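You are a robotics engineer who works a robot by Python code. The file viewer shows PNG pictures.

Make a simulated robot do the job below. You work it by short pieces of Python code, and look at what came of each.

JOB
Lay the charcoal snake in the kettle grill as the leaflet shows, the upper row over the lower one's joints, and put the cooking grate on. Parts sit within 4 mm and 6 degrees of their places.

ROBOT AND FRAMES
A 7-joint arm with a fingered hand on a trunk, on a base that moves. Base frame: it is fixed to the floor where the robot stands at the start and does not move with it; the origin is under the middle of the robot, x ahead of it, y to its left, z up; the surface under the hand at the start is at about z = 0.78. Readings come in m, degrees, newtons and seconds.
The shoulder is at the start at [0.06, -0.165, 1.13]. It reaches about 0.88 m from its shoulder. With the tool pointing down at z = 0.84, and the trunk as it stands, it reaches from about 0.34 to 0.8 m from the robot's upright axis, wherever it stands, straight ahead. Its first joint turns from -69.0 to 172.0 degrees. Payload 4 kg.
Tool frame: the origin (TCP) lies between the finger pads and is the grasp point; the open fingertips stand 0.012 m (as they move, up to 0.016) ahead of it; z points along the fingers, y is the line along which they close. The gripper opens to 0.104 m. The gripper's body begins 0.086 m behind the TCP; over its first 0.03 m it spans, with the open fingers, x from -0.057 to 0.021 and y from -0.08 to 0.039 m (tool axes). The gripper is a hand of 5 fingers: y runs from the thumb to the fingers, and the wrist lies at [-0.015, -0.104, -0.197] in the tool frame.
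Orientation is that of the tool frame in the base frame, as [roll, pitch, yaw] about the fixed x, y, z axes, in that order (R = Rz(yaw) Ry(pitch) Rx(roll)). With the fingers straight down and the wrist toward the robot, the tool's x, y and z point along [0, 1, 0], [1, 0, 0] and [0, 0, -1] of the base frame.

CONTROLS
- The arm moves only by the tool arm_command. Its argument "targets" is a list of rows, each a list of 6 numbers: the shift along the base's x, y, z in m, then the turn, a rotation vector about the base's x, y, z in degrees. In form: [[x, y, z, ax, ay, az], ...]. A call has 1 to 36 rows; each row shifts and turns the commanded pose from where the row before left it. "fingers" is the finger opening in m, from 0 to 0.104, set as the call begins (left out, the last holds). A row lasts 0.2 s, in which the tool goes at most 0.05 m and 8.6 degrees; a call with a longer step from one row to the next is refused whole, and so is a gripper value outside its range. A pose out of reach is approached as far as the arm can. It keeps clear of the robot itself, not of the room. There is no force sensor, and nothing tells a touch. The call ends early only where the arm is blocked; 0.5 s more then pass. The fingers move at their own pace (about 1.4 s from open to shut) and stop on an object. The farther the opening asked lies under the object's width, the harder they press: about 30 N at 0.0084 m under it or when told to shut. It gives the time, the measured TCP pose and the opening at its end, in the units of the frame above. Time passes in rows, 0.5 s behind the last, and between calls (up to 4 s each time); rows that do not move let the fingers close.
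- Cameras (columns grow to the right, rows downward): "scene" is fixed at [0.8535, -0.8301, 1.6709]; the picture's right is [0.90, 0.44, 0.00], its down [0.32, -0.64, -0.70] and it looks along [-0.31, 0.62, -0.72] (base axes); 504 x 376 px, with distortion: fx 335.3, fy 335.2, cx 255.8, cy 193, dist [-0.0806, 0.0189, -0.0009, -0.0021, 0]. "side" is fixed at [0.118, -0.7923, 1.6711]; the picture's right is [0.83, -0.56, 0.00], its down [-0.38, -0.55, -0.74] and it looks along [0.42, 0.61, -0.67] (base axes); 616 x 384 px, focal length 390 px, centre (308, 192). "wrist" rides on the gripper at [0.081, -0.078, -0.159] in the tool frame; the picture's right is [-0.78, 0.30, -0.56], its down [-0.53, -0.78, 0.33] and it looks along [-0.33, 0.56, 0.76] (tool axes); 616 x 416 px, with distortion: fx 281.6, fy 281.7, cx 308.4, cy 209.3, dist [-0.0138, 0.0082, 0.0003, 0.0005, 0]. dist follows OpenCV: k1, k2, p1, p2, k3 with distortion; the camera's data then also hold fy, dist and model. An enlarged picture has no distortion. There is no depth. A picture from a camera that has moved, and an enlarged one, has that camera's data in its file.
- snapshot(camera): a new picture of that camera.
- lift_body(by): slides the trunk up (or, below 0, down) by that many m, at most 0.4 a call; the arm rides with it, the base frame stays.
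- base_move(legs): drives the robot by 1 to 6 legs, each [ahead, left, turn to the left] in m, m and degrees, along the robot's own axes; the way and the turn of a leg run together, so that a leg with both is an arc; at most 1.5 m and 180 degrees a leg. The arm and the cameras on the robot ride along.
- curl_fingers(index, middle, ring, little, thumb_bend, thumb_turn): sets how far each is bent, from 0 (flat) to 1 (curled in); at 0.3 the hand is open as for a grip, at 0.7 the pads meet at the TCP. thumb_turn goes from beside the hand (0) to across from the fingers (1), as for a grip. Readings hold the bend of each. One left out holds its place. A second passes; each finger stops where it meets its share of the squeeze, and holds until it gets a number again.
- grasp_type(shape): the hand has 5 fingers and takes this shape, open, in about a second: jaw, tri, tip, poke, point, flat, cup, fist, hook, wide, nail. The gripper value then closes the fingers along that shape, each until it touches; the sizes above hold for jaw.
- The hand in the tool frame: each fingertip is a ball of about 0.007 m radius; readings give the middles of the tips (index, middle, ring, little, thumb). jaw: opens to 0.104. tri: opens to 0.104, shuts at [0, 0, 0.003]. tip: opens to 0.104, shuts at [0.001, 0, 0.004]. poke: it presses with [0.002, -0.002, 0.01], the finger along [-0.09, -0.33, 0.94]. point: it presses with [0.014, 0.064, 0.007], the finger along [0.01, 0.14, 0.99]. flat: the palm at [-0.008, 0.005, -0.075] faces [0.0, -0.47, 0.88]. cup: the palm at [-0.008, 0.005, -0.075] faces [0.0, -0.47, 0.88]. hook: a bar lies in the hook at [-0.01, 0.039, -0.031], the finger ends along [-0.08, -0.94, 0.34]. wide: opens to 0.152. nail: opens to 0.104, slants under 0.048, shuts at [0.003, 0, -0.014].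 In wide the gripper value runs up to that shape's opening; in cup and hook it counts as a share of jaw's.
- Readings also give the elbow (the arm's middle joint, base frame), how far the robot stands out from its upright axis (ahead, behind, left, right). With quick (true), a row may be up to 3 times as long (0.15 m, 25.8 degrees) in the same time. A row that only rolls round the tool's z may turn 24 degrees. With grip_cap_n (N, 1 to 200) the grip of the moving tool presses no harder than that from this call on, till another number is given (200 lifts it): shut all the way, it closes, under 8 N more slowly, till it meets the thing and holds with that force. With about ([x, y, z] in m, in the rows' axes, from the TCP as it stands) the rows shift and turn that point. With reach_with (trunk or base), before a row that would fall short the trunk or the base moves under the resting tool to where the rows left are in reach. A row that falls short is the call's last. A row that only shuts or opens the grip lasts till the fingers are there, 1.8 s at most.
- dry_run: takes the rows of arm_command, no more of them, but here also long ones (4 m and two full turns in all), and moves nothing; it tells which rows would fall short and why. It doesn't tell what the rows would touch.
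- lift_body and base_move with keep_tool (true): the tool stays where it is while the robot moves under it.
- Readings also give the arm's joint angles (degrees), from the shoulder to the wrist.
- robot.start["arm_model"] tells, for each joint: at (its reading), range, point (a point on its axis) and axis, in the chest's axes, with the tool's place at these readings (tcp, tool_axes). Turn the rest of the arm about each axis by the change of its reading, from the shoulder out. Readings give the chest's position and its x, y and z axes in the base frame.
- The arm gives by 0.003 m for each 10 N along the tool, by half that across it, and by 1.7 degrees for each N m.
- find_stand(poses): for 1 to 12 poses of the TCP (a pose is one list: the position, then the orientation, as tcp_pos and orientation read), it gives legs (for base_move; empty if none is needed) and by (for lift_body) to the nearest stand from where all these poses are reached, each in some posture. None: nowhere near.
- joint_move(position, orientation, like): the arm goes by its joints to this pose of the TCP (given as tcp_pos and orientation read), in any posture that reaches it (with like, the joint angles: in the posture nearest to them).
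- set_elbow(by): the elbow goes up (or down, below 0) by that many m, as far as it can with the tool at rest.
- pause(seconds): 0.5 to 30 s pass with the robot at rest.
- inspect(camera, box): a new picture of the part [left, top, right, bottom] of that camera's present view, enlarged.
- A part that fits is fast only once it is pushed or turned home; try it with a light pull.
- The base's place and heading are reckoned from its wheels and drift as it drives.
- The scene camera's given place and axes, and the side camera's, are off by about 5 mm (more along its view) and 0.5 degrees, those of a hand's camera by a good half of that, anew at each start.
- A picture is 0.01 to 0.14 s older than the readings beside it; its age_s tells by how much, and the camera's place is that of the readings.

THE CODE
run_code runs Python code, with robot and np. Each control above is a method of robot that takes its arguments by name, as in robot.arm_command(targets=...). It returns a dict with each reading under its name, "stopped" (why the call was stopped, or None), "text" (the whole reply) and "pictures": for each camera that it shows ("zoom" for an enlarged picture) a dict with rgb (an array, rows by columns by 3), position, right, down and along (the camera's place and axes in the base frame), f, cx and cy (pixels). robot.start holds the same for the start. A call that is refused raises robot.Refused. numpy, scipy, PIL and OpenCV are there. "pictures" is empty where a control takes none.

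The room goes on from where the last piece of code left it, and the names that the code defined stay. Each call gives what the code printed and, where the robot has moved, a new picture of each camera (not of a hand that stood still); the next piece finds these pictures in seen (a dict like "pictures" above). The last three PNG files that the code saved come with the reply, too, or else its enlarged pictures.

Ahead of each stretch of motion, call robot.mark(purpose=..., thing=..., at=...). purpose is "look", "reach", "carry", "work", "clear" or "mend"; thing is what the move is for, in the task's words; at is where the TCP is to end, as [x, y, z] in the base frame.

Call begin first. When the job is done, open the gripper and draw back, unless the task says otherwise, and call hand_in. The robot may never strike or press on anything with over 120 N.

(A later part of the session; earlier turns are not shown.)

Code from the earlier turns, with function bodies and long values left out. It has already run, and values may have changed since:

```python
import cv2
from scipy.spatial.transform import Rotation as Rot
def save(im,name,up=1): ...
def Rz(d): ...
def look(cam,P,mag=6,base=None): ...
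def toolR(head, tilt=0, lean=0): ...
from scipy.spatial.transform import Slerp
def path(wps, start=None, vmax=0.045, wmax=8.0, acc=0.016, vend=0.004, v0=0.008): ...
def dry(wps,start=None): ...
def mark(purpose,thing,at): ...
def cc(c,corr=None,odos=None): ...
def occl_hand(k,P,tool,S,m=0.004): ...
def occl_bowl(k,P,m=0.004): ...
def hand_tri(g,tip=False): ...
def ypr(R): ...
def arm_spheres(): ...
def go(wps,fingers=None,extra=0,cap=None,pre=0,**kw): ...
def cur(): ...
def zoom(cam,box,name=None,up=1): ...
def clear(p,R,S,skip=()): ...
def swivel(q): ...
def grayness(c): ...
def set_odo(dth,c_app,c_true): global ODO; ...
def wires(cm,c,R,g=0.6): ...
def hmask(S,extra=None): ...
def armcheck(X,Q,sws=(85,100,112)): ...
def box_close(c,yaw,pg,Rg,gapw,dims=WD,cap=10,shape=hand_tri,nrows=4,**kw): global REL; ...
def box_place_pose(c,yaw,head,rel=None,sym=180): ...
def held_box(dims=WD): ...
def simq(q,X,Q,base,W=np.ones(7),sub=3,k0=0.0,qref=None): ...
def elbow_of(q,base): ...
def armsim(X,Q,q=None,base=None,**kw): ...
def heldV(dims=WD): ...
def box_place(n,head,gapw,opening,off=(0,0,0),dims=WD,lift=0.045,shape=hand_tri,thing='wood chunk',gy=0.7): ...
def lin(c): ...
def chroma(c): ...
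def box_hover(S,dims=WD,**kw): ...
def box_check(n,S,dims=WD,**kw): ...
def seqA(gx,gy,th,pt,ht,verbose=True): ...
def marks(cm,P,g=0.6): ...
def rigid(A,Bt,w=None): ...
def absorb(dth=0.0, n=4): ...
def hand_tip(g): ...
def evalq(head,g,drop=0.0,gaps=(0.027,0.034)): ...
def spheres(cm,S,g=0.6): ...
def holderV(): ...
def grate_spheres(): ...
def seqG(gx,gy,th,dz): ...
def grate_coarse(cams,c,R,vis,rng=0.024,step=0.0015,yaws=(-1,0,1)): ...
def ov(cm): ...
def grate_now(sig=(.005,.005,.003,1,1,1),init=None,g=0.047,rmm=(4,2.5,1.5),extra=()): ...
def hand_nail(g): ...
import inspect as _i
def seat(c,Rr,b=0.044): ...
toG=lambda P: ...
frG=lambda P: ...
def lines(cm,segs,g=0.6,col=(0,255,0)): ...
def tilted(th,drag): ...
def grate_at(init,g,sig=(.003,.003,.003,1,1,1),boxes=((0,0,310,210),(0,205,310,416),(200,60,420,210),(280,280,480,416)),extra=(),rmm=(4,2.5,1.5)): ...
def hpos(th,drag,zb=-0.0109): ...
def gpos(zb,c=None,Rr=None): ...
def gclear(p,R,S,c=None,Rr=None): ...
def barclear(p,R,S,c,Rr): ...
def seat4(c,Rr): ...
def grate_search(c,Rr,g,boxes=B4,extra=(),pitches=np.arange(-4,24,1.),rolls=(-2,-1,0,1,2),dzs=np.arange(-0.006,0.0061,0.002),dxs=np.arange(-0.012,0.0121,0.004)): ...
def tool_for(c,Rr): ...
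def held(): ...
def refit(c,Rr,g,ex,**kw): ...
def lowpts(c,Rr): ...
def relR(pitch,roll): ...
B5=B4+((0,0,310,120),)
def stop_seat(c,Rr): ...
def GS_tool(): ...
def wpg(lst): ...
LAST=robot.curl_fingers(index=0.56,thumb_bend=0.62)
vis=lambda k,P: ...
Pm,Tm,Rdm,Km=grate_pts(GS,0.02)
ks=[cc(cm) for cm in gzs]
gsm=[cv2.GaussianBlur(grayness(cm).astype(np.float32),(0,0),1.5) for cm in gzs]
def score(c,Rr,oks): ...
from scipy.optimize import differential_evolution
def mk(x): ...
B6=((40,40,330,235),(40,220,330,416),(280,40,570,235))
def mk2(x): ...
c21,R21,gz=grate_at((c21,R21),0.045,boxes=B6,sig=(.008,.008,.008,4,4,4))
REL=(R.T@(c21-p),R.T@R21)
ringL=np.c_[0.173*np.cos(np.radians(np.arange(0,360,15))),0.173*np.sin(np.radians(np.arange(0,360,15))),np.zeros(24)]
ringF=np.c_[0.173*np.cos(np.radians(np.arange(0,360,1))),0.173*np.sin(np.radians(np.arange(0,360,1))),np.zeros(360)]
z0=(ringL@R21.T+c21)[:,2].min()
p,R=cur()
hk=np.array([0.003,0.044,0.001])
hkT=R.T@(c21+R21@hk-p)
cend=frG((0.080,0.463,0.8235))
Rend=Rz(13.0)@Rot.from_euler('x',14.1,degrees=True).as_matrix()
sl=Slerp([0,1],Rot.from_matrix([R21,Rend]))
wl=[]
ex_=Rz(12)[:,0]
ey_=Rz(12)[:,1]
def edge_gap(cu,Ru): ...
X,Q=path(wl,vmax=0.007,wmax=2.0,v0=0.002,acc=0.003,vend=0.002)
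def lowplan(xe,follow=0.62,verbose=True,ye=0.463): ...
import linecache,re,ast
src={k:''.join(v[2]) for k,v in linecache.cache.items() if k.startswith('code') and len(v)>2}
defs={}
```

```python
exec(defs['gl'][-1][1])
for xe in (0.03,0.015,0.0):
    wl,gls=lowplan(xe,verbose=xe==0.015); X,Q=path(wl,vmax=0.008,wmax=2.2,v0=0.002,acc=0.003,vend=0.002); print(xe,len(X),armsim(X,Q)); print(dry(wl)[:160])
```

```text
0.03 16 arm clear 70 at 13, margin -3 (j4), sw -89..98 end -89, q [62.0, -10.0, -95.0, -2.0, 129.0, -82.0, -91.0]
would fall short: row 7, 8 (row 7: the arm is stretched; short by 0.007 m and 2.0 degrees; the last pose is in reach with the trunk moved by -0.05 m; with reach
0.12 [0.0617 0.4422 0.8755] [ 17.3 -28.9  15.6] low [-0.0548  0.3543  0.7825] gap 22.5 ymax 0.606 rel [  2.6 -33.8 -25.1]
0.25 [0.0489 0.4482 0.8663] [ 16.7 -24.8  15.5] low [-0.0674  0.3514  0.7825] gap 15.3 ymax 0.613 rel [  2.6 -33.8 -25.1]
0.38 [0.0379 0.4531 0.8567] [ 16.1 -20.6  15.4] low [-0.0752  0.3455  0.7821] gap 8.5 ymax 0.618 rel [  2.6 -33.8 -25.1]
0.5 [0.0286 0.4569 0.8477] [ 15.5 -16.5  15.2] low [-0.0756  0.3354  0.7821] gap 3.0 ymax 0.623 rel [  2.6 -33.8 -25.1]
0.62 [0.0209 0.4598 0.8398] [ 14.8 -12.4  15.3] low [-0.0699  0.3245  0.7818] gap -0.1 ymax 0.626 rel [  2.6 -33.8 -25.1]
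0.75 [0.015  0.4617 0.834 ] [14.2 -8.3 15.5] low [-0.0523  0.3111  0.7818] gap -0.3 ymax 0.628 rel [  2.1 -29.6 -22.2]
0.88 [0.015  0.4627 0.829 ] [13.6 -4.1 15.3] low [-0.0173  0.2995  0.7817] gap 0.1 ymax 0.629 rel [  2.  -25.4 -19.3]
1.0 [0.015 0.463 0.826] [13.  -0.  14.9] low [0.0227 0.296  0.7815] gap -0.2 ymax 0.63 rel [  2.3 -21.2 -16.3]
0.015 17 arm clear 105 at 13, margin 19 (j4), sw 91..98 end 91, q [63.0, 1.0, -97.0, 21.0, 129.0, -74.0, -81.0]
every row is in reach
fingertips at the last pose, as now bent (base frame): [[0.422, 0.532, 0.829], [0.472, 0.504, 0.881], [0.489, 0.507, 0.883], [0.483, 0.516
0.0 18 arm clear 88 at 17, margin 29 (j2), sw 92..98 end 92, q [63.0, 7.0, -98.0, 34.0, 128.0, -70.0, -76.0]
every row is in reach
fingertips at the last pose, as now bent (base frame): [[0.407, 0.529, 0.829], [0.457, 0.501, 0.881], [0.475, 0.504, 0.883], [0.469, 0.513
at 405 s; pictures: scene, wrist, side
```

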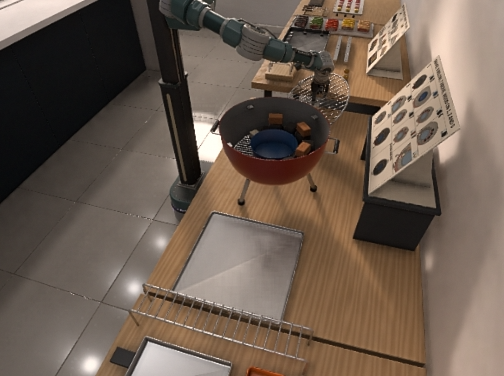

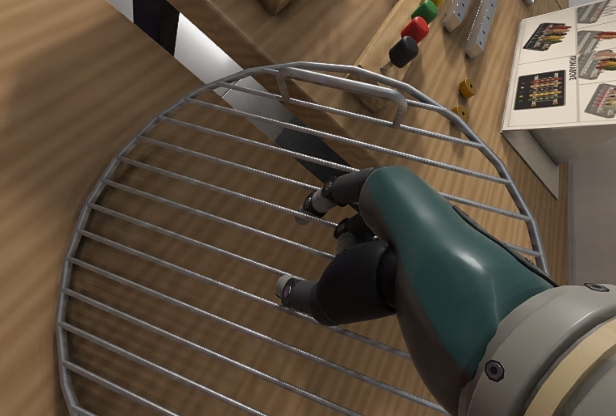

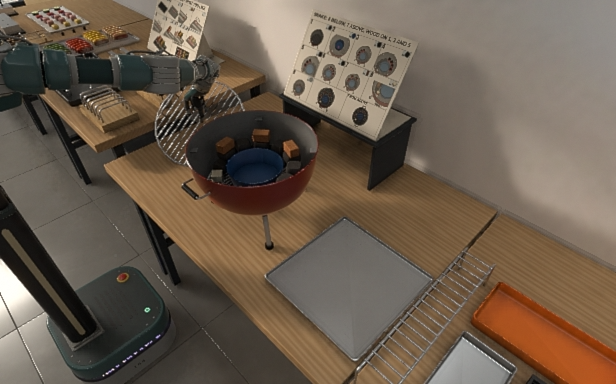

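```python
exec(_i.getsource(lowplan).replace("wx=min(1,u/0.75); wx=wx*(1.5-0.5*wx)","wx=min(1,u/0.78); wx=wx*wx*(3-2*wx)"))
wl,gls=lowplan(0.008,verbose=True); X,Q=path(wl,vmax=0.008,wmax=2.2,v0=0.002,acc=0.003,vend=0.002); print(len(X),armsim(X,Q)); txt=dry(wl); print(txt[:100]); assert txt.startswith('every')
mark('mend','cooking grate',wl[-1][0])
go(wl[:3],vmax=0.007,wmax=2.0,v0=0.002,acc=0.003,vend=0.002)
print(LAST['clock'],LAST['finger_gap'],LAST['fingertips'],LAST['bend'])
def gfind(c0,R0,g=0.045,boxes=B6,rng=(0.008,5),fixed=True,seed=1):
    global ks,gsm
    fx=[look('scene',c0,4.0),look('side',c0,4.0)] if fixed else []
    cams=[zoom('wrist',b_) for b_ in boxes]+fx; Sn=np.vstack([hand_tip(g),arm_spheres()]); tool=cur()
    vs=lambda k,P:~occl_hand(k,P,tool,Sn,0.004)&(~occl_bowl(k,P,0.004))
    ks=[cc(cm) for cm in cams]; gsm=[cv2.GaussianBlur(grayness(cm).astype(np.float32),(0,0),1.5) for cm in cams]; oks=[vs(k,Pm@R0.T+c0) for k in ks]
    f=lambda x:(c0+x[:3],R0@Rot.from_rotvec(np.radians(x[3:])).as_matrix())
    r=differential_evolution(lambda x:-score(*f(x),oks),[(-rng[0],rng[0])]*3+[(-rng[1],rng[1])]*3,popsize=20,maxiter=70,seed=seed,tol=1e-4,polish=False,x0=np.zeros(6)); print('search',r.x.round(3),round(r.fun,3))
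    c,Rr,_=grate_at(f(r.x),g,boxes=boxes,sig=(.008,.008,.008,4,4,4),rmm=(5,4,2.5,1.5)); seat4(c,Rr); stop_seat(c,Rr); lowpts(c,Rr)
    save(wires(zoom('wrist',[0,0,616,416]),c,Rr),'w.png',2)
    if fixed: save(wires(fx[0],c,Rr),'sc.png',1.5); save(wires(fx[1],c,Rr),'s.png',1.5)
    return c,Rr
c22,R22=gfind(*held())
```

```text
0.12 [0.0714 0.4422 0.8755] [ 17.3 -28.9  15.6] low [-0.045   0.3543  0.7825] gap 22.5 ymax 0.606 rel [  2.6 -33.8 -25.1]
0.25 [0.0596 0.4482 0.8663] [ 16.7 -24.8  15.5] low [-0.0567  0.3514  0.7825] gap 15.3 ymax 0.613 rel [  2.6 -33.8 -25.1]
0.38 [0.044  0.4531 0.8567] [ 16.1 -20.6  15.4] low [-0.0691  0.3455  0.7821] gap 8.5 ymax 0.618 rel [  2.6 -33.8 -25.1]
0.5 [0.028  0.4569 0.8477] [ 15.5 -16.5  15.2] low [-0.0761  0.3354  0.7821] gap 3.0 ymax 0.623 rel [  2.6 -33.8 -25.1]
0.62 [0.015  0.4598 0.8398] [ 14.8 -12.4  15.3] low [-0.0758  0.3245  0.7818] gap -0.1 ymax 0.626 rel [  2.6 -33.8 -25.1]
0.75 [0.0083 0.4617 0.834 ] [14.2 -8.3 15.5] low [-0.059   0.3111  0.7818] gap -0.3 ymax 0.628 rel [  2.1 -29.6 -22.2]
0.88 [0.008  0.4627 0.829 ] [13.6 -4.1 15.3] low [-0.0243  0.2995  0.7817] gap 0.1 ymax 0.629 rel [  2.  -25.4 -19.3]
1.0 [0.008 0.463 0.826] [13.  -0.  14.9] low [0.0157 0.296  0.7815] gap -0.2 ymax 0.63 rel [  2.3 -21.2 -16.3]
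17 arm clear 97 at 15, margin 26 (j4), sw 92..98 end 92, q [63.0, 4.0, -97.0, 28.0, 128.0, -72.0, -79.0]
every row is in reach
fingertips at the last pose, as now bent (base frame): [[0.415, 0.531, 0.829],
t 407.4 q [71.8, 9.2, -104.2, 43.2, 123.8, -64.3, -68.5] elb [0.3268, 0.2379, 1.2033]
407.4 0.0353 [[0.0232, 0.0299, 0.0078], [-0.009, -0.0023, -0.0577], [-0.0246, -0.0037, -0.0654], [-0.0424, 0.0095, -0.0133], [0.0026, -0.016, 0.0039]] [0.45, 1.0, 1.0, 0.7, 0.66, 1.0]
search [ 0.008 -0.008 -0.006 -4.235  1.758 -4.145] 0.226
grate [0.4603 0.4763 0.8495] [ 10.7 -20.1  13. ] {} n [19, 16, 19] med mm 0.35 
 centre in tool [  3.2 -16.5  22.2] handle in tool [ 34.4  94.5 -52.2] rel ypr [  8.7 -32.6 -24.2] G [0.0451 0.4414 0.8495]
seat index: x -14.8 out 6.0 above 5.6 | thumb: x 10.3 out -28.7 above 12.5 gap 0.0353
little in grate [53.8 32.9 -6.2] to bar+1 [10.9 -7.3]
lowest [-0.0884  0.3564  0.7796] over nb [-0.024   0.5994  0.8636]
at 407 s; pictures: scene, wrist, side, w.png, sc.png, s.png
```

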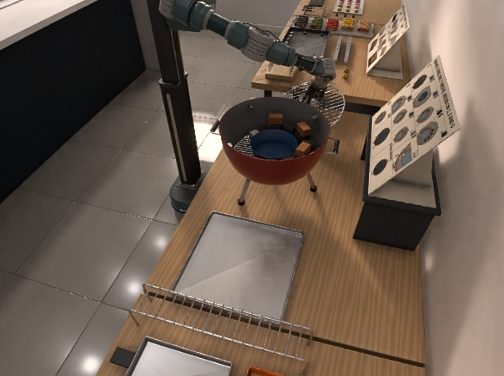

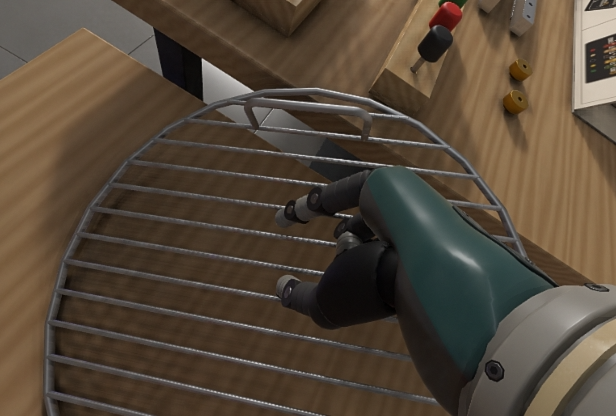

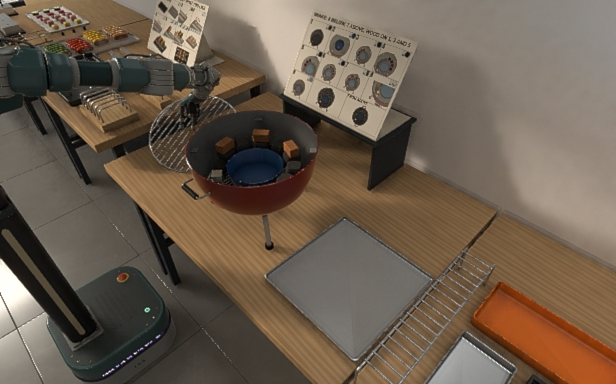

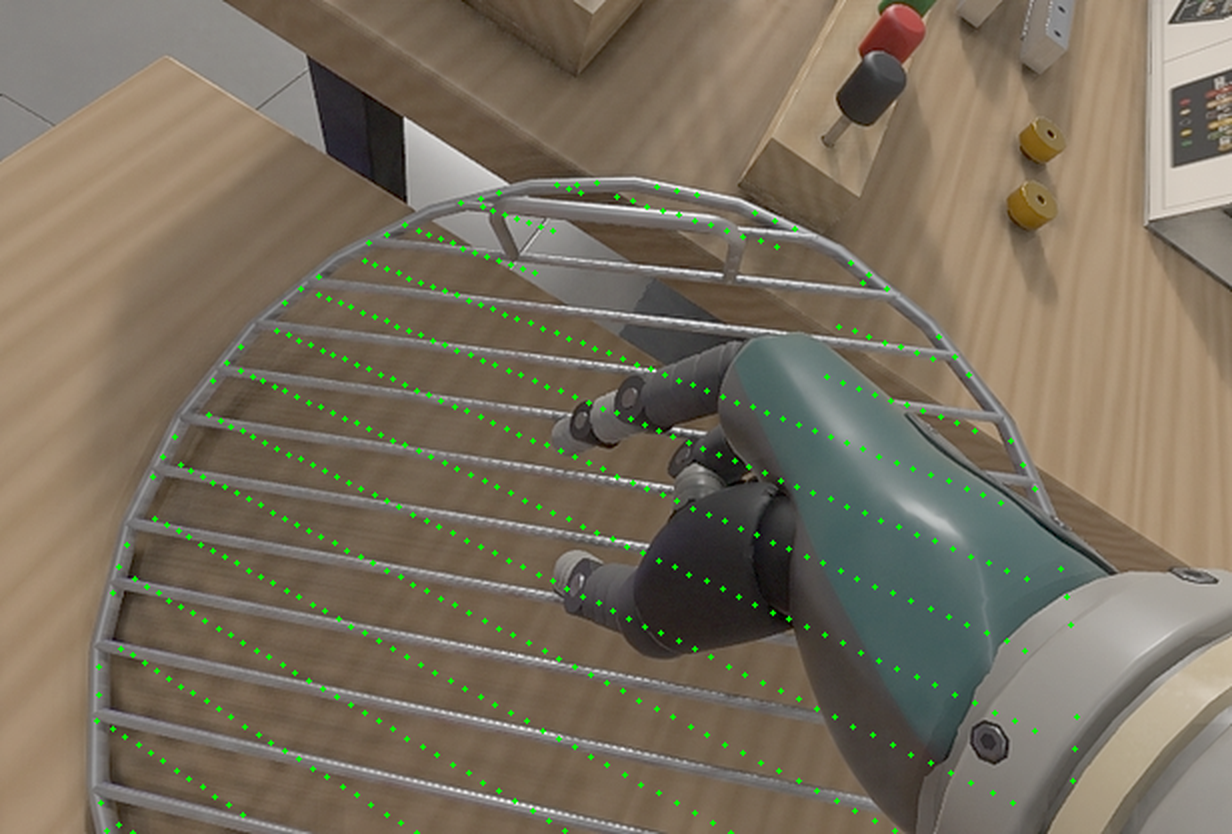

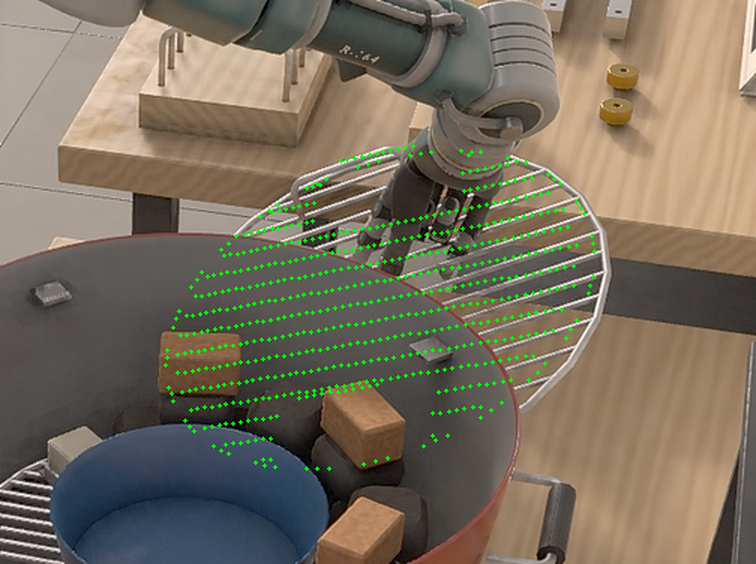

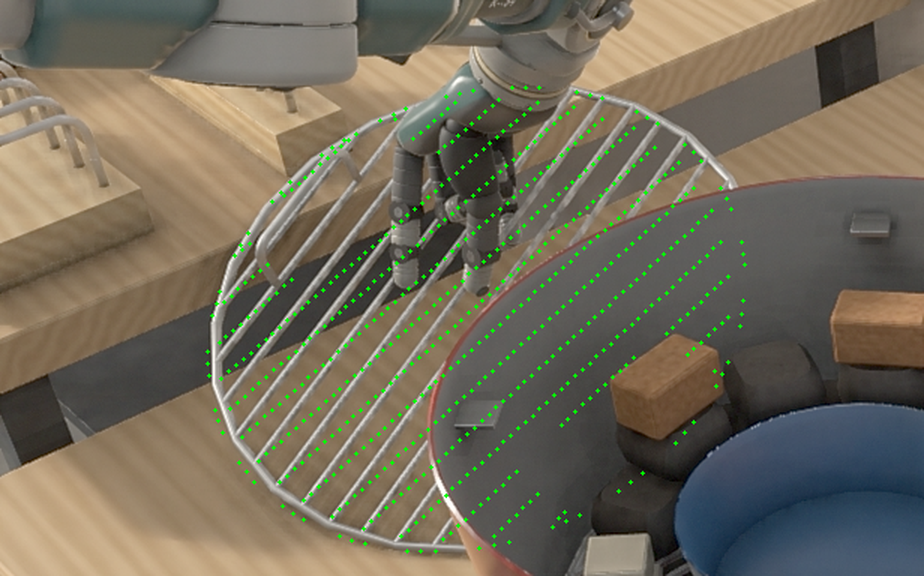

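```python
c22,R22=gfind(c22,R22@Rz(15),rng=(0.006,6))
print('edge gap',edge_gap(c22,R22)*1000)
```

```text
search [ 0.006 -0.003  0.001  2.176  1.54  -0.426] 0.119
grate [0.4666 0.4737 0.8496] [ 26.7 -21.2   9.5] {} n [62, 85, 30] med mm 0.08 
 centre in tool [ -2.3 -20.7  21.6] handle in tool [ 58.3  87.4 -37.6] rel ypr [ -9.  -36.  -16.3] G [0.0509 0.4377 0.8496]
seat index: x -5.8 out 13.7 above 4.2 | thumb: x 7.1 out -31.8 above 13.4 gap 0.0353
little in grate [56.4 23.2 -4.5] to bar+1 [ 1.2 -5.6]
lowest [-0.0651  0.3286  0.7817] over nb [-0.0069  0.5986  0.8761]
edge gap 9.310944748706255
at 407 s; pictures: w.png, sc.png, s.png
```

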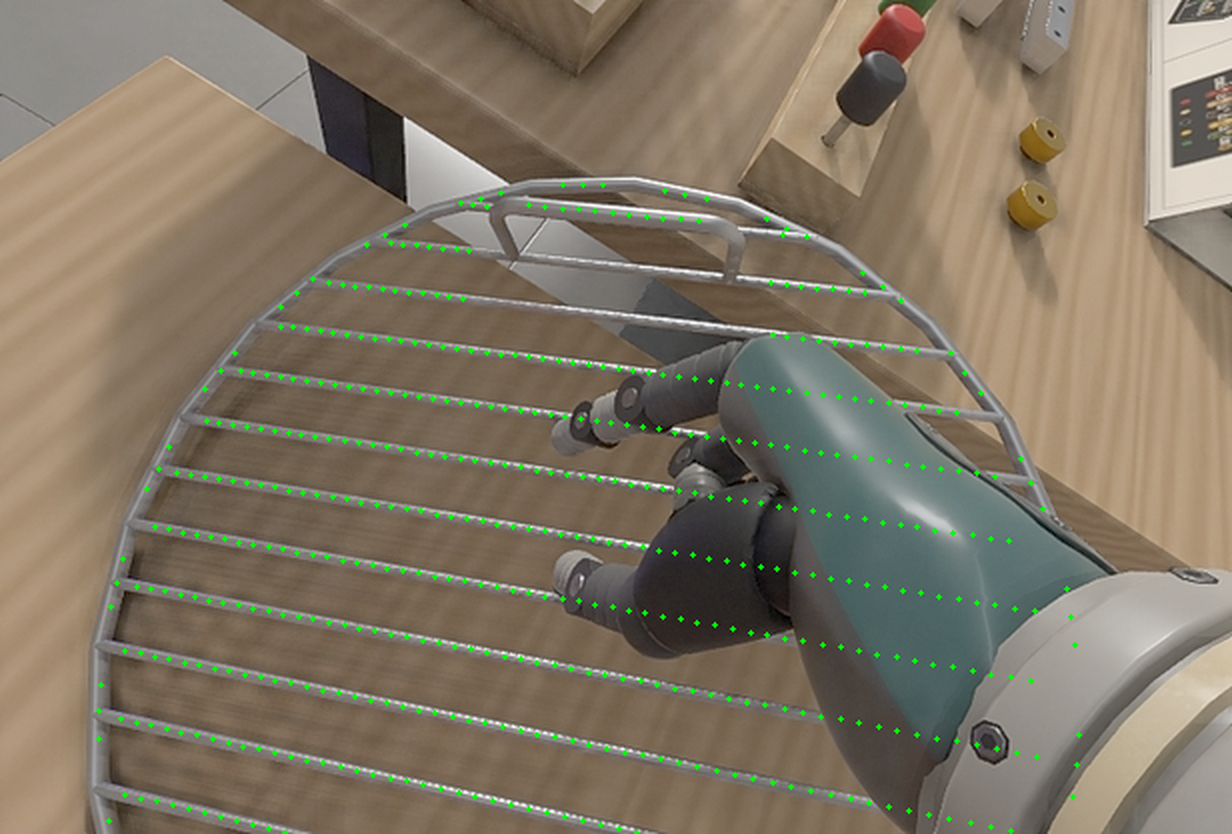

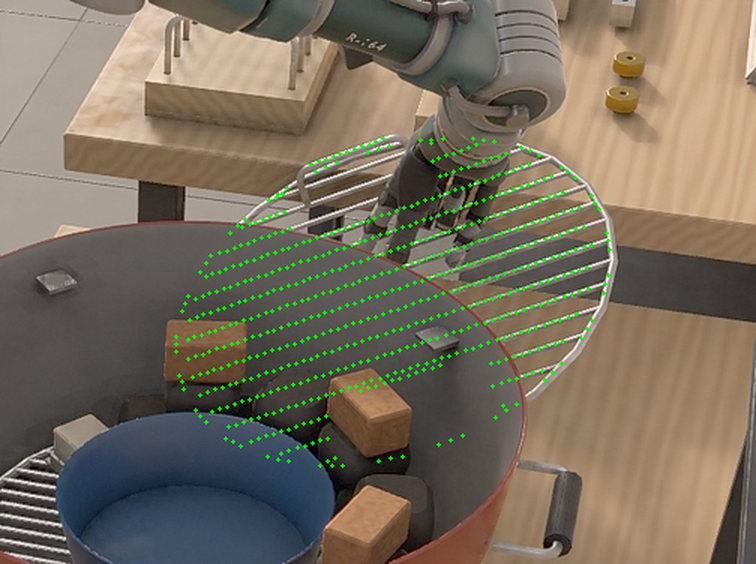

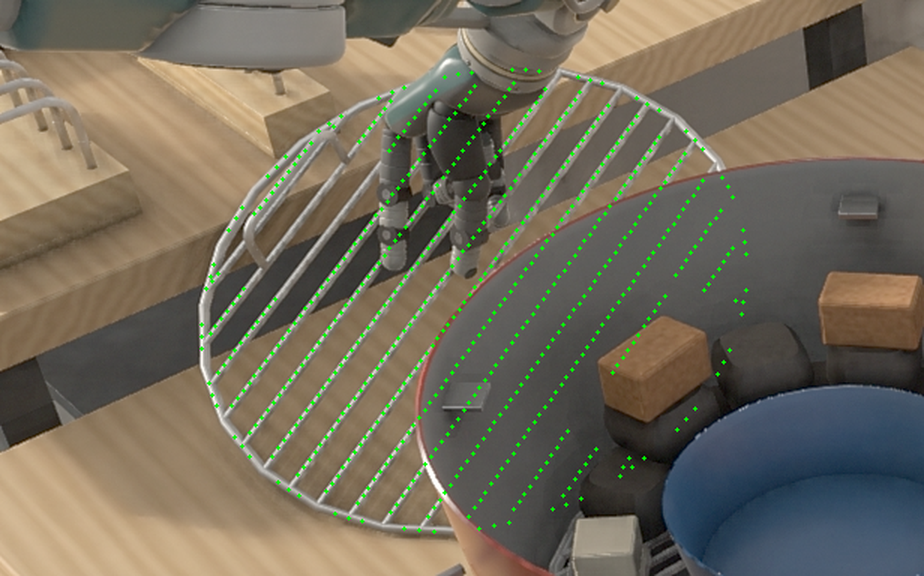

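```python
ringD=np.c_[0.1722*np.cos(np.radians(np.arange(0,360,0.25))),0.1722*np.sin(np.radians(np.arange(0,360,0.25))),np.zeros(1440)]
def contacts(c,Rr):
    W_=ringD@Rr.T+c; G=toG(W_); i=G[:,2].argmin(); d=np.hypot(G[:,1]-0.599,G[:,2]-0.858); near=G[:,0]<toG(c)[0]+0.17*(G[G[:,1].argmax(),0]-toG(c)[0])/0.17
    j=np.where(near,d,9).argmin(); j2=np.where(~near,d,9).argmin()
    tz=lambda j:np.sign(G[j,2]-0.858+(0.599-G[j,1])*0.25)*d[j]-0.003
    return W_[i],W_[j],tz(j),tz(j2)
def rot_about(c,Rr,P0,ax,deg):
    M=Rot.from_rotvec(np.array(ax)/np.linalg.norm(ax)*np.radians(deg)).as_matrix(); return P0+M@(c-P0),M@Rr
def rolldown(c,Rr,swing,n1=20):
    out=[(c,Rr)]; zt=contacts(c,Rr)[0][2]
    for k in range(n1):
        A=contacts(c,Rr)[0]; c,Rr=rot_about(c,Rr,A,[0,0,1],swing/n1)
        if contacts(c,Rr)[2]>0.0002:
            h=c-A; ax=np.cross([0,0,1],h); c,Rr=rot_about(c,Rr,A,ax,0.12)
        out.append((c,Rr))
    for k in range(400):
        A,Bp,g1,g2=contacts(c,Rr)
        if g1>0.0002: ax=np.cross([0,0,1],c-A); c,Rr=rot_about(c,Rr,A,ax,0.1)
        else:
            if g2<0.0003: break
            ax=Bp-A; c2_,R2_=rot_about(c,Rr,A,ax,0.15)
            if c2_[2]>c[2]: c2_,R2_=rot_about(c,Rr,A,ax,-0.15)
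            c,Rr=c2_,R2_
        c=c+[0,0,zt-contacts(c,Rr)[0][2]]; out.append((c,Rr))
    return out
for sw in (0,4,7,10):
    o=rolldown(c22,R22,sw); cf,Rf=o[-1]; G=toG(ringD@Rf.T+cf); print(sw,len(o),toG(cf),ypr(Rf).round(1),'apex',G[:,1].max().round(4),[round(v*1000,1) for v in contacts(cf,Rf)[2:]],'after swing gap',round(contacts(*o[20])[2]*1000,1))
```

```text
0 128 [0.0562 0.4444 0.8232] [29.9 -4.7 13. ] apex 0.6116 [np.float64(0.1), np.float64(0.1)] after swing gap 2.0
4 118 [0.048  0.4527 0.8241] [33.7 -5.8 12.9] apex 0.6197 [np.float64(-0.2), np.float64(0.1)] after swing gap 0.1
7 113 [0.0416 0.4585 0.825 ] [36.5 -6.6 12.9] apex 0.6252 [np.float64(-0.0), np.float64(0.2)] after swing gap -0.2
10 109 [0.0348 0.4639 0.8257] [39.4 -7.2 12.8] apex 0.6304 [np.float64(0.2), np.float64(0.1)] after swing gap 0.1
at 407 s; pictures: none, as the robot has not moved
```

```python
o=rolldown(c22,R22,5.5); p,R=cur()
hk=np.array([0.0564,0.022,0.001]); hkT=R.T@(c22+R22@hk-p)
HP=np.array([c_+R_@hk for c_,R_ in o]); s_=np.r_[0,np.cumsum(np.linalg.norm(np.diff(HP,axis=0),axis=1))]; print(s_[-1],toG(HP[0]),toG(HP[20]),toG(HP[-1]))
def plan_follow(tf):
    wl=[]
    for u in np.linspace(0,1,8)[1:]:
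        i=min(len(o)-1,int(np.searchsorted(s_,u*s_[-1]))); c_,R_=o[i]; rv=Rot.from_matrix(R_@R22.T).as_rotvec()
        Rtu=Rot.from_rotvec(R_[:,0]*np.radians(3*u)).as_matrix()@Rot.from_rotvec(np.r_[rv[:2]*tf,rv[2]]).as_matrix()@R
        wl.append((HP[i]-Rtu@hkT-np.array([0,0,0.002*u**3]),Rtu,0.006))
    return wl
for tf in (0.0,0.2,0.35):
    wl=plan_follow(tf); X,Q=path(wl,vmax=0.006,wmax=2.0,v0=0.002,acc=0.003,vend=0.002); print(tf,len(X),armsim(X,Q),dry(wl)[:60],ypr(wl[-1][1].T@o[-1][1]@toolR(90)).round(1))
```

```text
0.0534145518948187 [0.0937 0.4726 0.8742] [0.082  0.4901 0.8656] [0.0863 0.4981 0.8365]
0.0 11 arm clear 108 at 1, margin 12 (j4), sw 95..99 end 95, q [65.0, -5.0, -101.0, 15.0, 126.0, -75.0, -90.0] every row is in reach
fingertips at the last pose, as now be [-10.1 -21.  -16. ]
0.2 11 arm clear 95 at 9, margin 3 (j4), sw -84..99 end 99, q [66.0, -4.0, -105.0, 18.0, 130.0, -76.0, -87.0] would fall short: row 7 (row 7: the arm is stretched; short  [ -9.8 -24.  -15.5]
0.35 10 arm clear 109 at 1, margin -38 (j4), sw -84..99 end -82, q [60.0, -30.0, -105.0, -36.0, 132.0, -95.0, -106.0] would fall short: row 6, 7 (row 6: the arm is stretched; sho [ -9.6 -26.2 -15. ]
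at 407 s; pictures: scene, wrist, side
```

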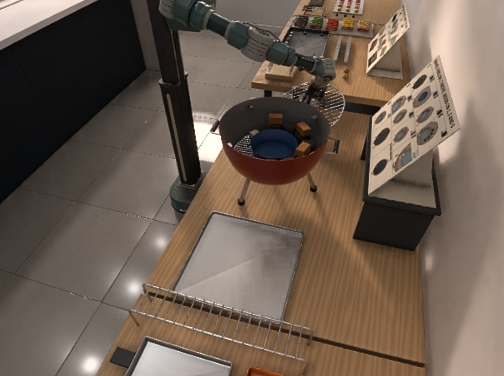

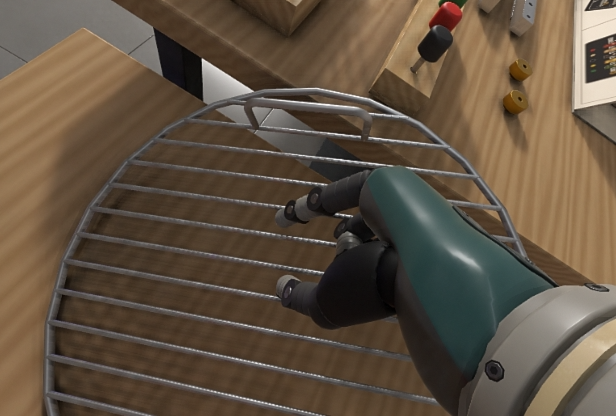

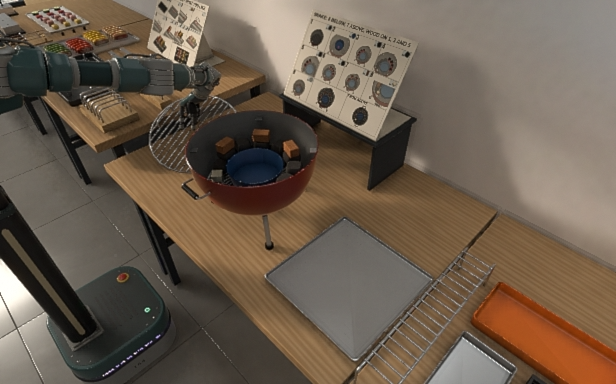

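```python
exec(_i.getsource(plan_follow).replace("rv[2]]","rv[2]*0.5]"))
wl=plan_follow(0.0); X,Q=path(wl,vmax=0.006,wmax=2.0,v0=0.002,acc=0.003,vend=0.002); print(len(X),armsim(X,Q)); txt=dry(wl); assert txt.startswith('every')
mark('mend','cooking grate',wl[-1][0])
go(wl,vmax=0.006,wmax=2.0,v0=0.002,acc=0.003,vend=0.002)
print(LAST['clock'],LAST['finger_gap'],LAST['fingertips'],LAST['bend'])
c23,R23=gfind(*o[-1],rng=(0.01,6)); print([round(v*1000,1) for v in contacts(c23,R23)[2:]],'apex',toG(ringD@R23.T+c23)[:,1].max())
```

```text
11 arm clear 107 at 4, margin 22 (j2), sw 95..99 end 95, q [66.0, -1.0, -102.0, 24.0, 126.0, -70.0, -82.0]
POSE DIFFERS [4.6 4.6 7.4] [ 0.8 -1.2  0.1]
large error [4.6 4.6 7.4] 1.4111622452047066 clock: 409.9
tcp_pos: [0.4611, 0.5154, 0.8355]
orientation: [-174.5, -12.9, -160.6]
finger_gap: 0.0257
shape: fingers
bend: [0.54, 1.0, 1.0, 0.75, 0.66, 1.0]
fingertips: [[0.0198, 0.0168, 0.0071], [-0.009, -0.0023, -0.0577], [-0.0246, -0.0037, -0.0654], [-0.0338, 0.0001, -0.0181], [0.0023, -0.0201, 0.0049]]
joint angles: [65.9, -1.2, -100.1, 23.6, 124.6, -69.8, -82.7]
elbow: [0.3054, 0.2959, 1.1735]
joints allow a turn about the tool's z of: [50.0, 0.0]
trunk travel left (down, up): [-0.811, 0.099]
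robot x, y, heading: [-0.0809, 0.3672, 10.2]
stands out: [0.685, 0.24, 0.24, 0.24]
chest position: [-0.0798, 0.3655, 1.3138]
chest axes: [[0.9843, 0.1765, -0.0009], [-0.1765, 0.9843, 0.0011], [0.0011, -0.0009, 1.0]]
t 409.9 q [65.9, -1.2, -100.1, 23.6, 124.6, -69.8, -82.7] elb [0.3054, 0.2959, 1.1735]
409.9 0.0257 [[0.0198, 0.0168, 0.0071], [-0.009, -0.0023, -0.0577], [-0.0246, -0.0037, -0.0654], [-0.0338, 0.0001, -0.0181], [0.0023, -0.0201, 0.0049]] [0.54, 1.0, 1.0, 0.75, 0.66, 1.0]
search [ 0.001 -0.005 -0.     0.021  0.336 -1.335] 0.125
grate [0.4579 0.4837 0.8238] [33.7 -5.6 13.2] {} n [53, 56, 20] med mm 0.07 
 centre in tool [  9.3 -35.4  17.7] handle in tool [ 59.5  73.2 -49.5] rel ypr [-13.4 -19.4 -15.4] G [0.044  0.4491 0.8238]
seat index: x 5.3 out 9.8 above -6.2 | thumb: x 14.0 out -37.0 above 3.7 gap 0.0257
little in grate [59.2 28.2 10. ] to bar+1 [6.2 8.9]
lowest [0.0409 0.2814 0.781 ] over nb [0.12   0.5997 0.862 ]
[np.float64(1.1), np.float64(0.7)] apex 0.615912271173414
at 410 s; pictures: scene, wrist, side, w.png, sc.png, s.png
```

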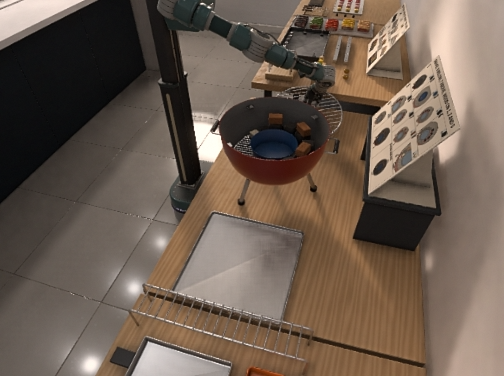

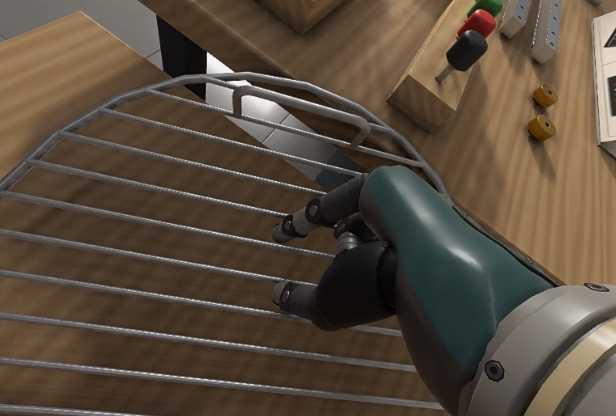

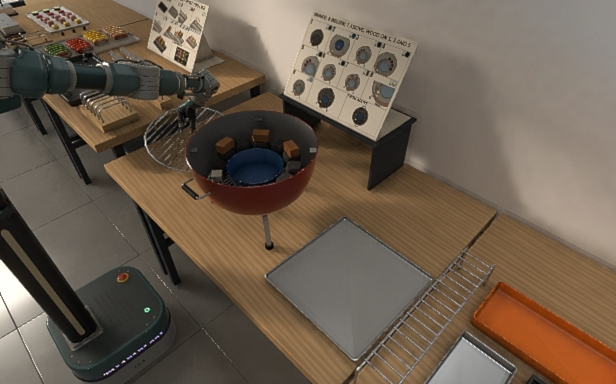

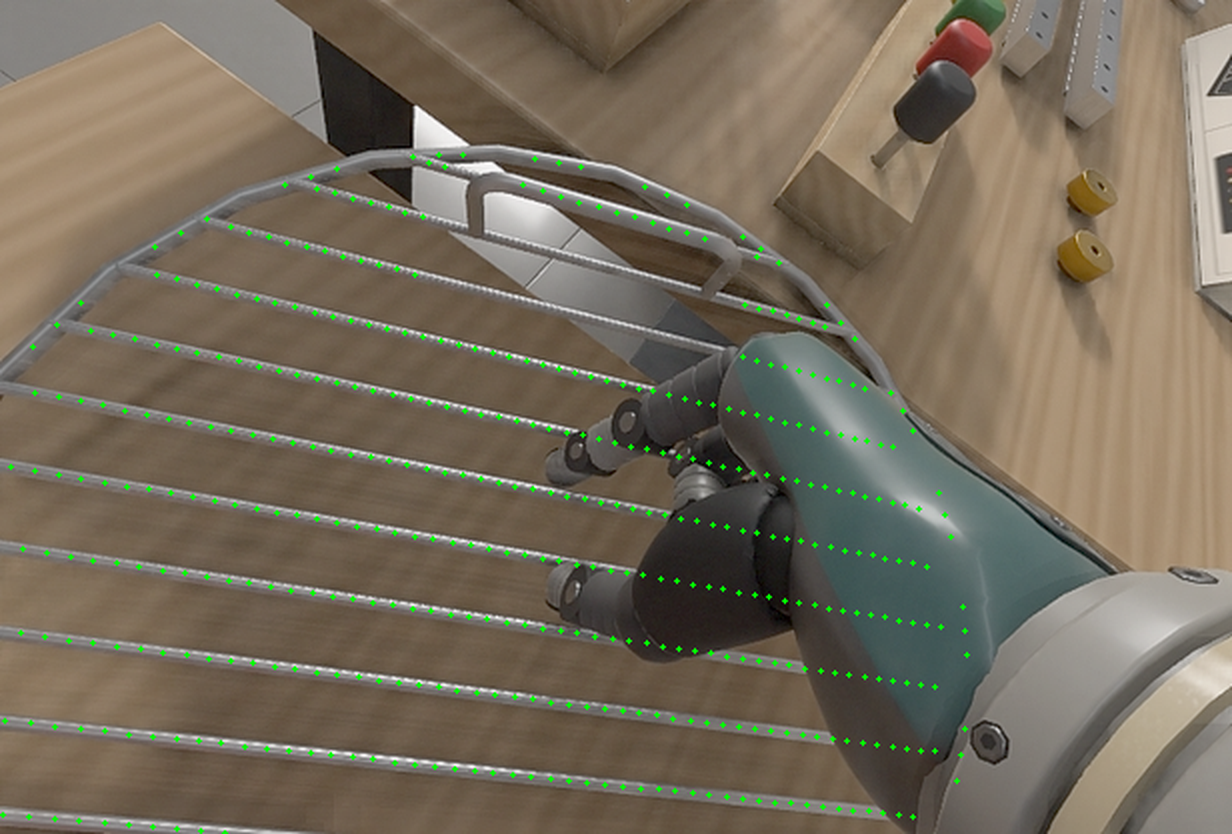

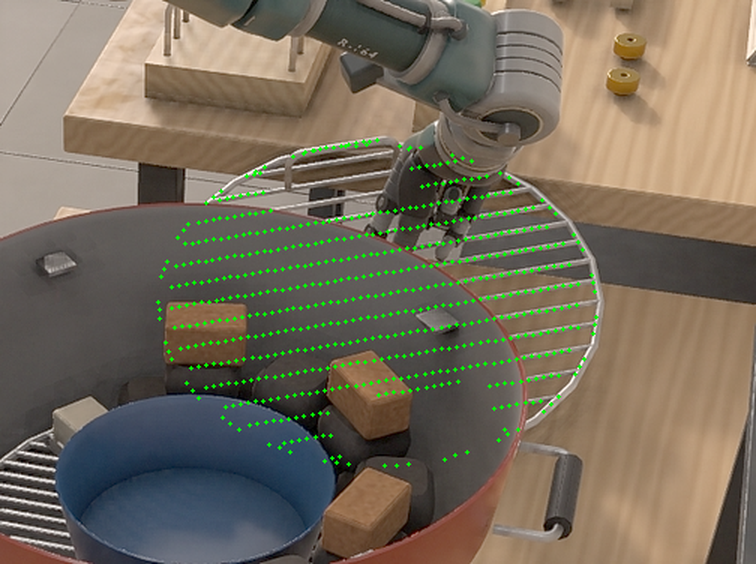

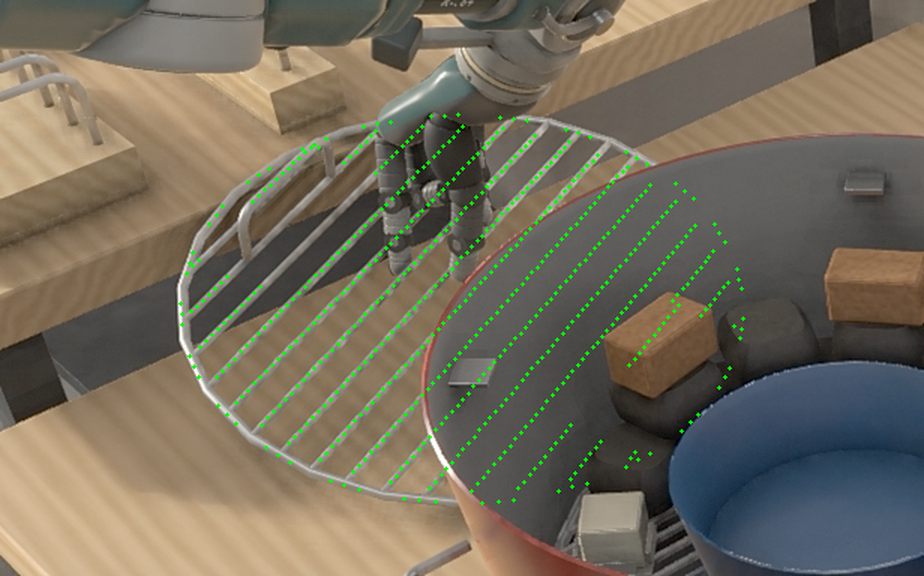

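```python
CGa,RGa=c23.copy(),R23.copy()
def tri_pose(depth,lean=5,x0=-0.008,c=None,Rr=None):
    # depth: index/middle tip centres below the bars' centres; TCP over grate y=-0.011
    c=CGa if c is None else c; Rr=RGa if Rr is None else Rr
    Rh=Rr@toolR(90,0,lean); mid=c+Rr@np.array([-x0,-0.011,0.0011-depth-0.0435*np.sin(np.radians(lean))])
    return mid-Rh@np.array([0,0,0.0035]),Rh
p,R=cur(); n_=RGa[:,2]
pA,RA=tri_pose(-0.040); pB,RB=tri_pose(-0.022); pC,RC=tri_pose(0.006)
off=np.array([4.6,4.6,7.4])*1e-3   # the commanded pose lies this far under the measured one
print('COM in tool at grip',RC.T@(CGa-pC)*1000)
wp=[(p+n_*0.036,R,0.01,0.014),(pA+off,RA,0)]
X,Q=path(wp,vmax=0.025,wmax=6); print(len(X),armsim(X,Q)); print(dry(wp+[(pC+off,RC)])[:120])
X2,Q2=path(wp+[(pC,RC,0)]); print(armsim(X2,Q2))
for j in range(len(X)): print(j,round(gclear(X[j]-off,Q[j].as_matrix(),hand_tip(0.04))*1000),((RGa.T@((X[j]-off+np.array(LAST['fingertips'])[[0,3,4]]@Q[j].as_matrix().T)-CGa).T).T*1000).round().tolist())
print('open tri to handles',round(gclear(pA,RA,hand_tri(0.104))*1000),{k:round(v*1000) for k,v in clear(pC,RC,hand_tri(0.074),('grate','gh1','gh-1')).items() if v<0.09})
```

```text
COM in tool at grip [ 8.     11.7156 -4.1995]
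10 arm clear 47 at 9, margin 21 (j4), sw 85..95 end 85, q [62.0, 14.0, -85.0, 32.0, 135.0, -77.0, -117.0]
would fall short: row 3 (row 3: the arm is stretched; short by 0.012 m and 0.0 degrees; the last pose is in reach with t
arm clear 47 at 10, margin 7 (j4), sw 84..95 end 84, q [59.0, 3.0, -85.0, 9.0, 136.0, -82.0, -128.0]
0 41 [[-2.0, 51.0, -11.0], [52.0, 25.0, 4.0], [7.0, 12.0, -1.0]]
1 39 [[-2.0, 51.0, 1.0], [52.0, 25.0, 16.0], [7.0, 12.0, 11.0]]
2 39 [[-2.0, 51.0, 15.0], [52.0, 25.0, 30.0], [7.0, 12.0, 25.0]]
3 46 [[-3.0, 47.0, 25.0], [51.0, 22.0, 41.0], [7.0, 9.0, 34.0]]
4 56 [[-4.0, 40.0, 28.0], [50.0, 16.0, 44.0], [6.0, 1.0, 34.0]]
5 66 [[-6.0, 32.0, 29.0], [48.0, 10.0, 48.0], [6.0, -7.0, 34.0]]
6 77 [[-8.0, 24.0, 31.0], [46.0, 3.0, 51.0], [6.0, -15.0, 34.0]]
7 79 [[-10.0, 16.0, 33.0], [44.0, -4.0, 55.0], [6.0, -22.0, 34.0]]
8 72 [[-11.0, 9.0, 35.0], [43.0, -10.0, 58.0], [6.0, -28.0, 34.0]]
9 68 [[-12.0, 6.0, 35.0], [42.0, -13.0, 59.0], [6.0, -31.0, 34.0]]
open tri to handles 52 {'bowl': 85, 'floor': 9}
at 410 s; pictures: scene, wrist, side
```

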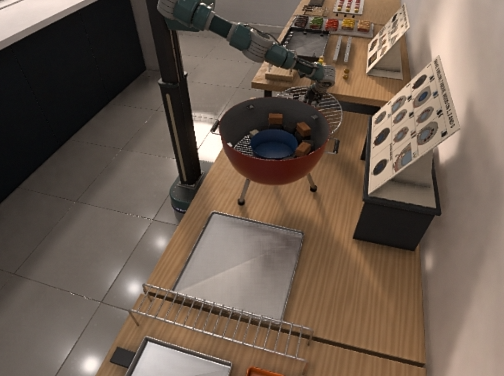

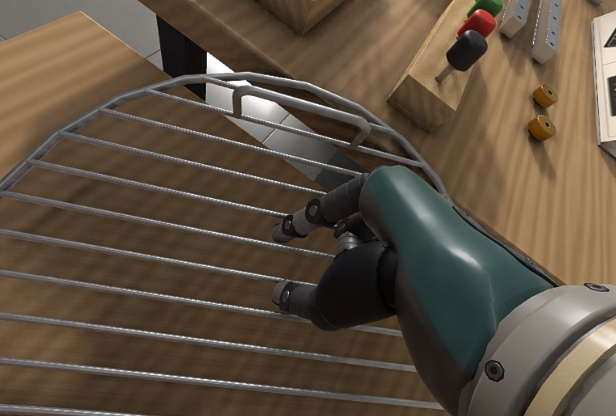

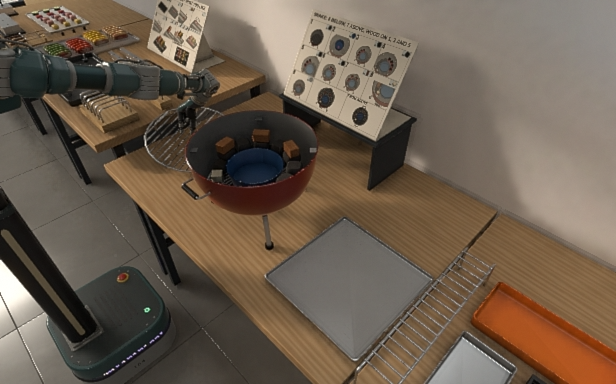

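```python
def tri_pose(depth,lean=5,x0=-0.008,c=None,Rr=None,tilt=5):
    c=CGa if c is None else c; Rr=RGa if Rr is None else Rr
    Rh=Rr@toolR(90,tilt,lean); mid=c+Rr@np.array([-x0,-0.011,0.0011-depth-0.0435*np.sin(np.radians(lean))])
    return mid-Rh@np.array([0,0,0.0035]),Rh
pA,RA=tri_pose(-0.038); pC,RC=tri_pose(0.007)
print('COM in tool at grip',RC.T@(CGa-pC)*1000)
wp=[(p+n_*0.036,R,0.01,0.014),(pA+off,RA,0)]
X,Q=path(wp,vmax=0.025,wmax=6); print(len(X),armsim(X,Q)); txt=dry(wp+[(pC+off*0.5,RC)]); print(txt[:120])
X2,Q2=path(wp+[(pC,RC,0)]); print(armsim(X2,Q2))
assert txt.startswith('every')
mark('mend','cooking grate',pA)
go(wp,vmax=0.025,wmax=6)
LAST=robot.grasp_type(shape='tri'); print(LAST['clock'],LAST['finger_gap'],LAST['fingertips'],LAST['bend'])
c24,R24=gfind(CGa,RGa,g=0.1,boxes=B5,rng=(0.006,3)); print([round(v*1000,1) for v in contacts(c24,R24)[2:]],'apex',toG(ringD@R24.T+c24)[:,1].max())
```

```text
COM in tool at grip [ 7.2117 11.8028 -5.8598]
11 arm clear 32 at 10, margin 21 (j4), sw 84..95 end 84, q [60.0, 19.0, -84.0, 41.0, 135.0, -70.0, -118.0]
every row is in reach
fingertips at the last pose, as now bent (base frame): [[0.446, 0.477, 0.808], [0.483, 0.455, 0.86
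arm clear 33 at 9, margin 21 (j4), sw 82..95 end 82, q [57.0, 10.0, -83.0, 25.0, 135.0, -73.0, -127.0]
POSE DIFFERS [-4.5 -4.8 -8.2] [-0.8  0.7  0.2]
large error [-4.5 -4.8 -8.2] 1.1326453119512958 clock: 412.8
tcp_pos: [0.4766, 0.4626, 0.8589]
orientation: [162.0, 9.3, -147.5]
finger_gap: 0.021
shape: fingers
bend: [0.55, 1.0, 1.0, 0.71, 0.67, 1.0]
fingertips: [[0.0197, 0.016, 0.0071], [-0.009, -0.0023, -0.0577], [-0.0246, -0.0037, -0.0654], [-0.0409, 0.0058, -0.0134], [0.0021, -0.016, 0.0044]]
joint angles: [59.4, 19.4, -83.5, 42.0, 132.9, -69.8, -117.1]
elbow: [0.3029, 0.1721, 1.152]
joints allow a turn about the tool's z of: [100.0, -30.0]
trunk travel left (down, up): [-0.811, 0.099]
robot x, y, heading: [-0.0809, 0.3672, 10.2]
stands out: [0.666, 0.24, 0.24, 0.329]
chest position: [-0.0768, 0.366, 1.3153]
chest axes: [[0.9843, 0.1763, -0.0031], [-0.1763, 0.9843, 0.0021], [0.0034, -0.0016, 1.0]]
t 412.8 q [59.4, 19.4, -83.5, 42.0, 132.9, -69.8, -117.1] elb [0.3029, 0.1721, 1.152]
413.7 0.0915 [[0.0116, 0.0566, 0.0035], [-0.009, 0.0497, 0.0037], [-0.0245, -0.0073, -0.0559], [-0.0366, -0.0092, -0.0596], [0.0017, -0.0575, 0.0021]] [0.32, 0.37, 0.96, 0.94, 0.35, 0.98]
search [ 0.     0.001  0.001 -0.122  0.43   0.484] 0.073
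grate [0.4575 0.4842 0.8236] [33.9 -5.4 13. ] {} n [93, 67, 35, 18, 64] med mm 0.08 
 centre in tool [10.3  9.  38.7] handle in tool [  8.9 143.8  12.4] rel ypr [-0.2  4.2  4.8] G [0.0438 0.4496 0.8236]
seat index: x -3.7 out 0.4 above 37.8 | thumb: x 5.7 out 47.5 above 30.2 gap 0.0915
little in grate [ 39.6 -26.9  99.5] to bar+1 [-48.9  98.4]
lowest [0.041  0.2818 0.7815] over nb [-0.0403  0.5962  0.8608]
[np.float64(0.4), np.float64(-0.5)] apex 0.6166542753796009
at 414 s; pictures: scene, wrist, side, w.png, sc.png, s.png
```

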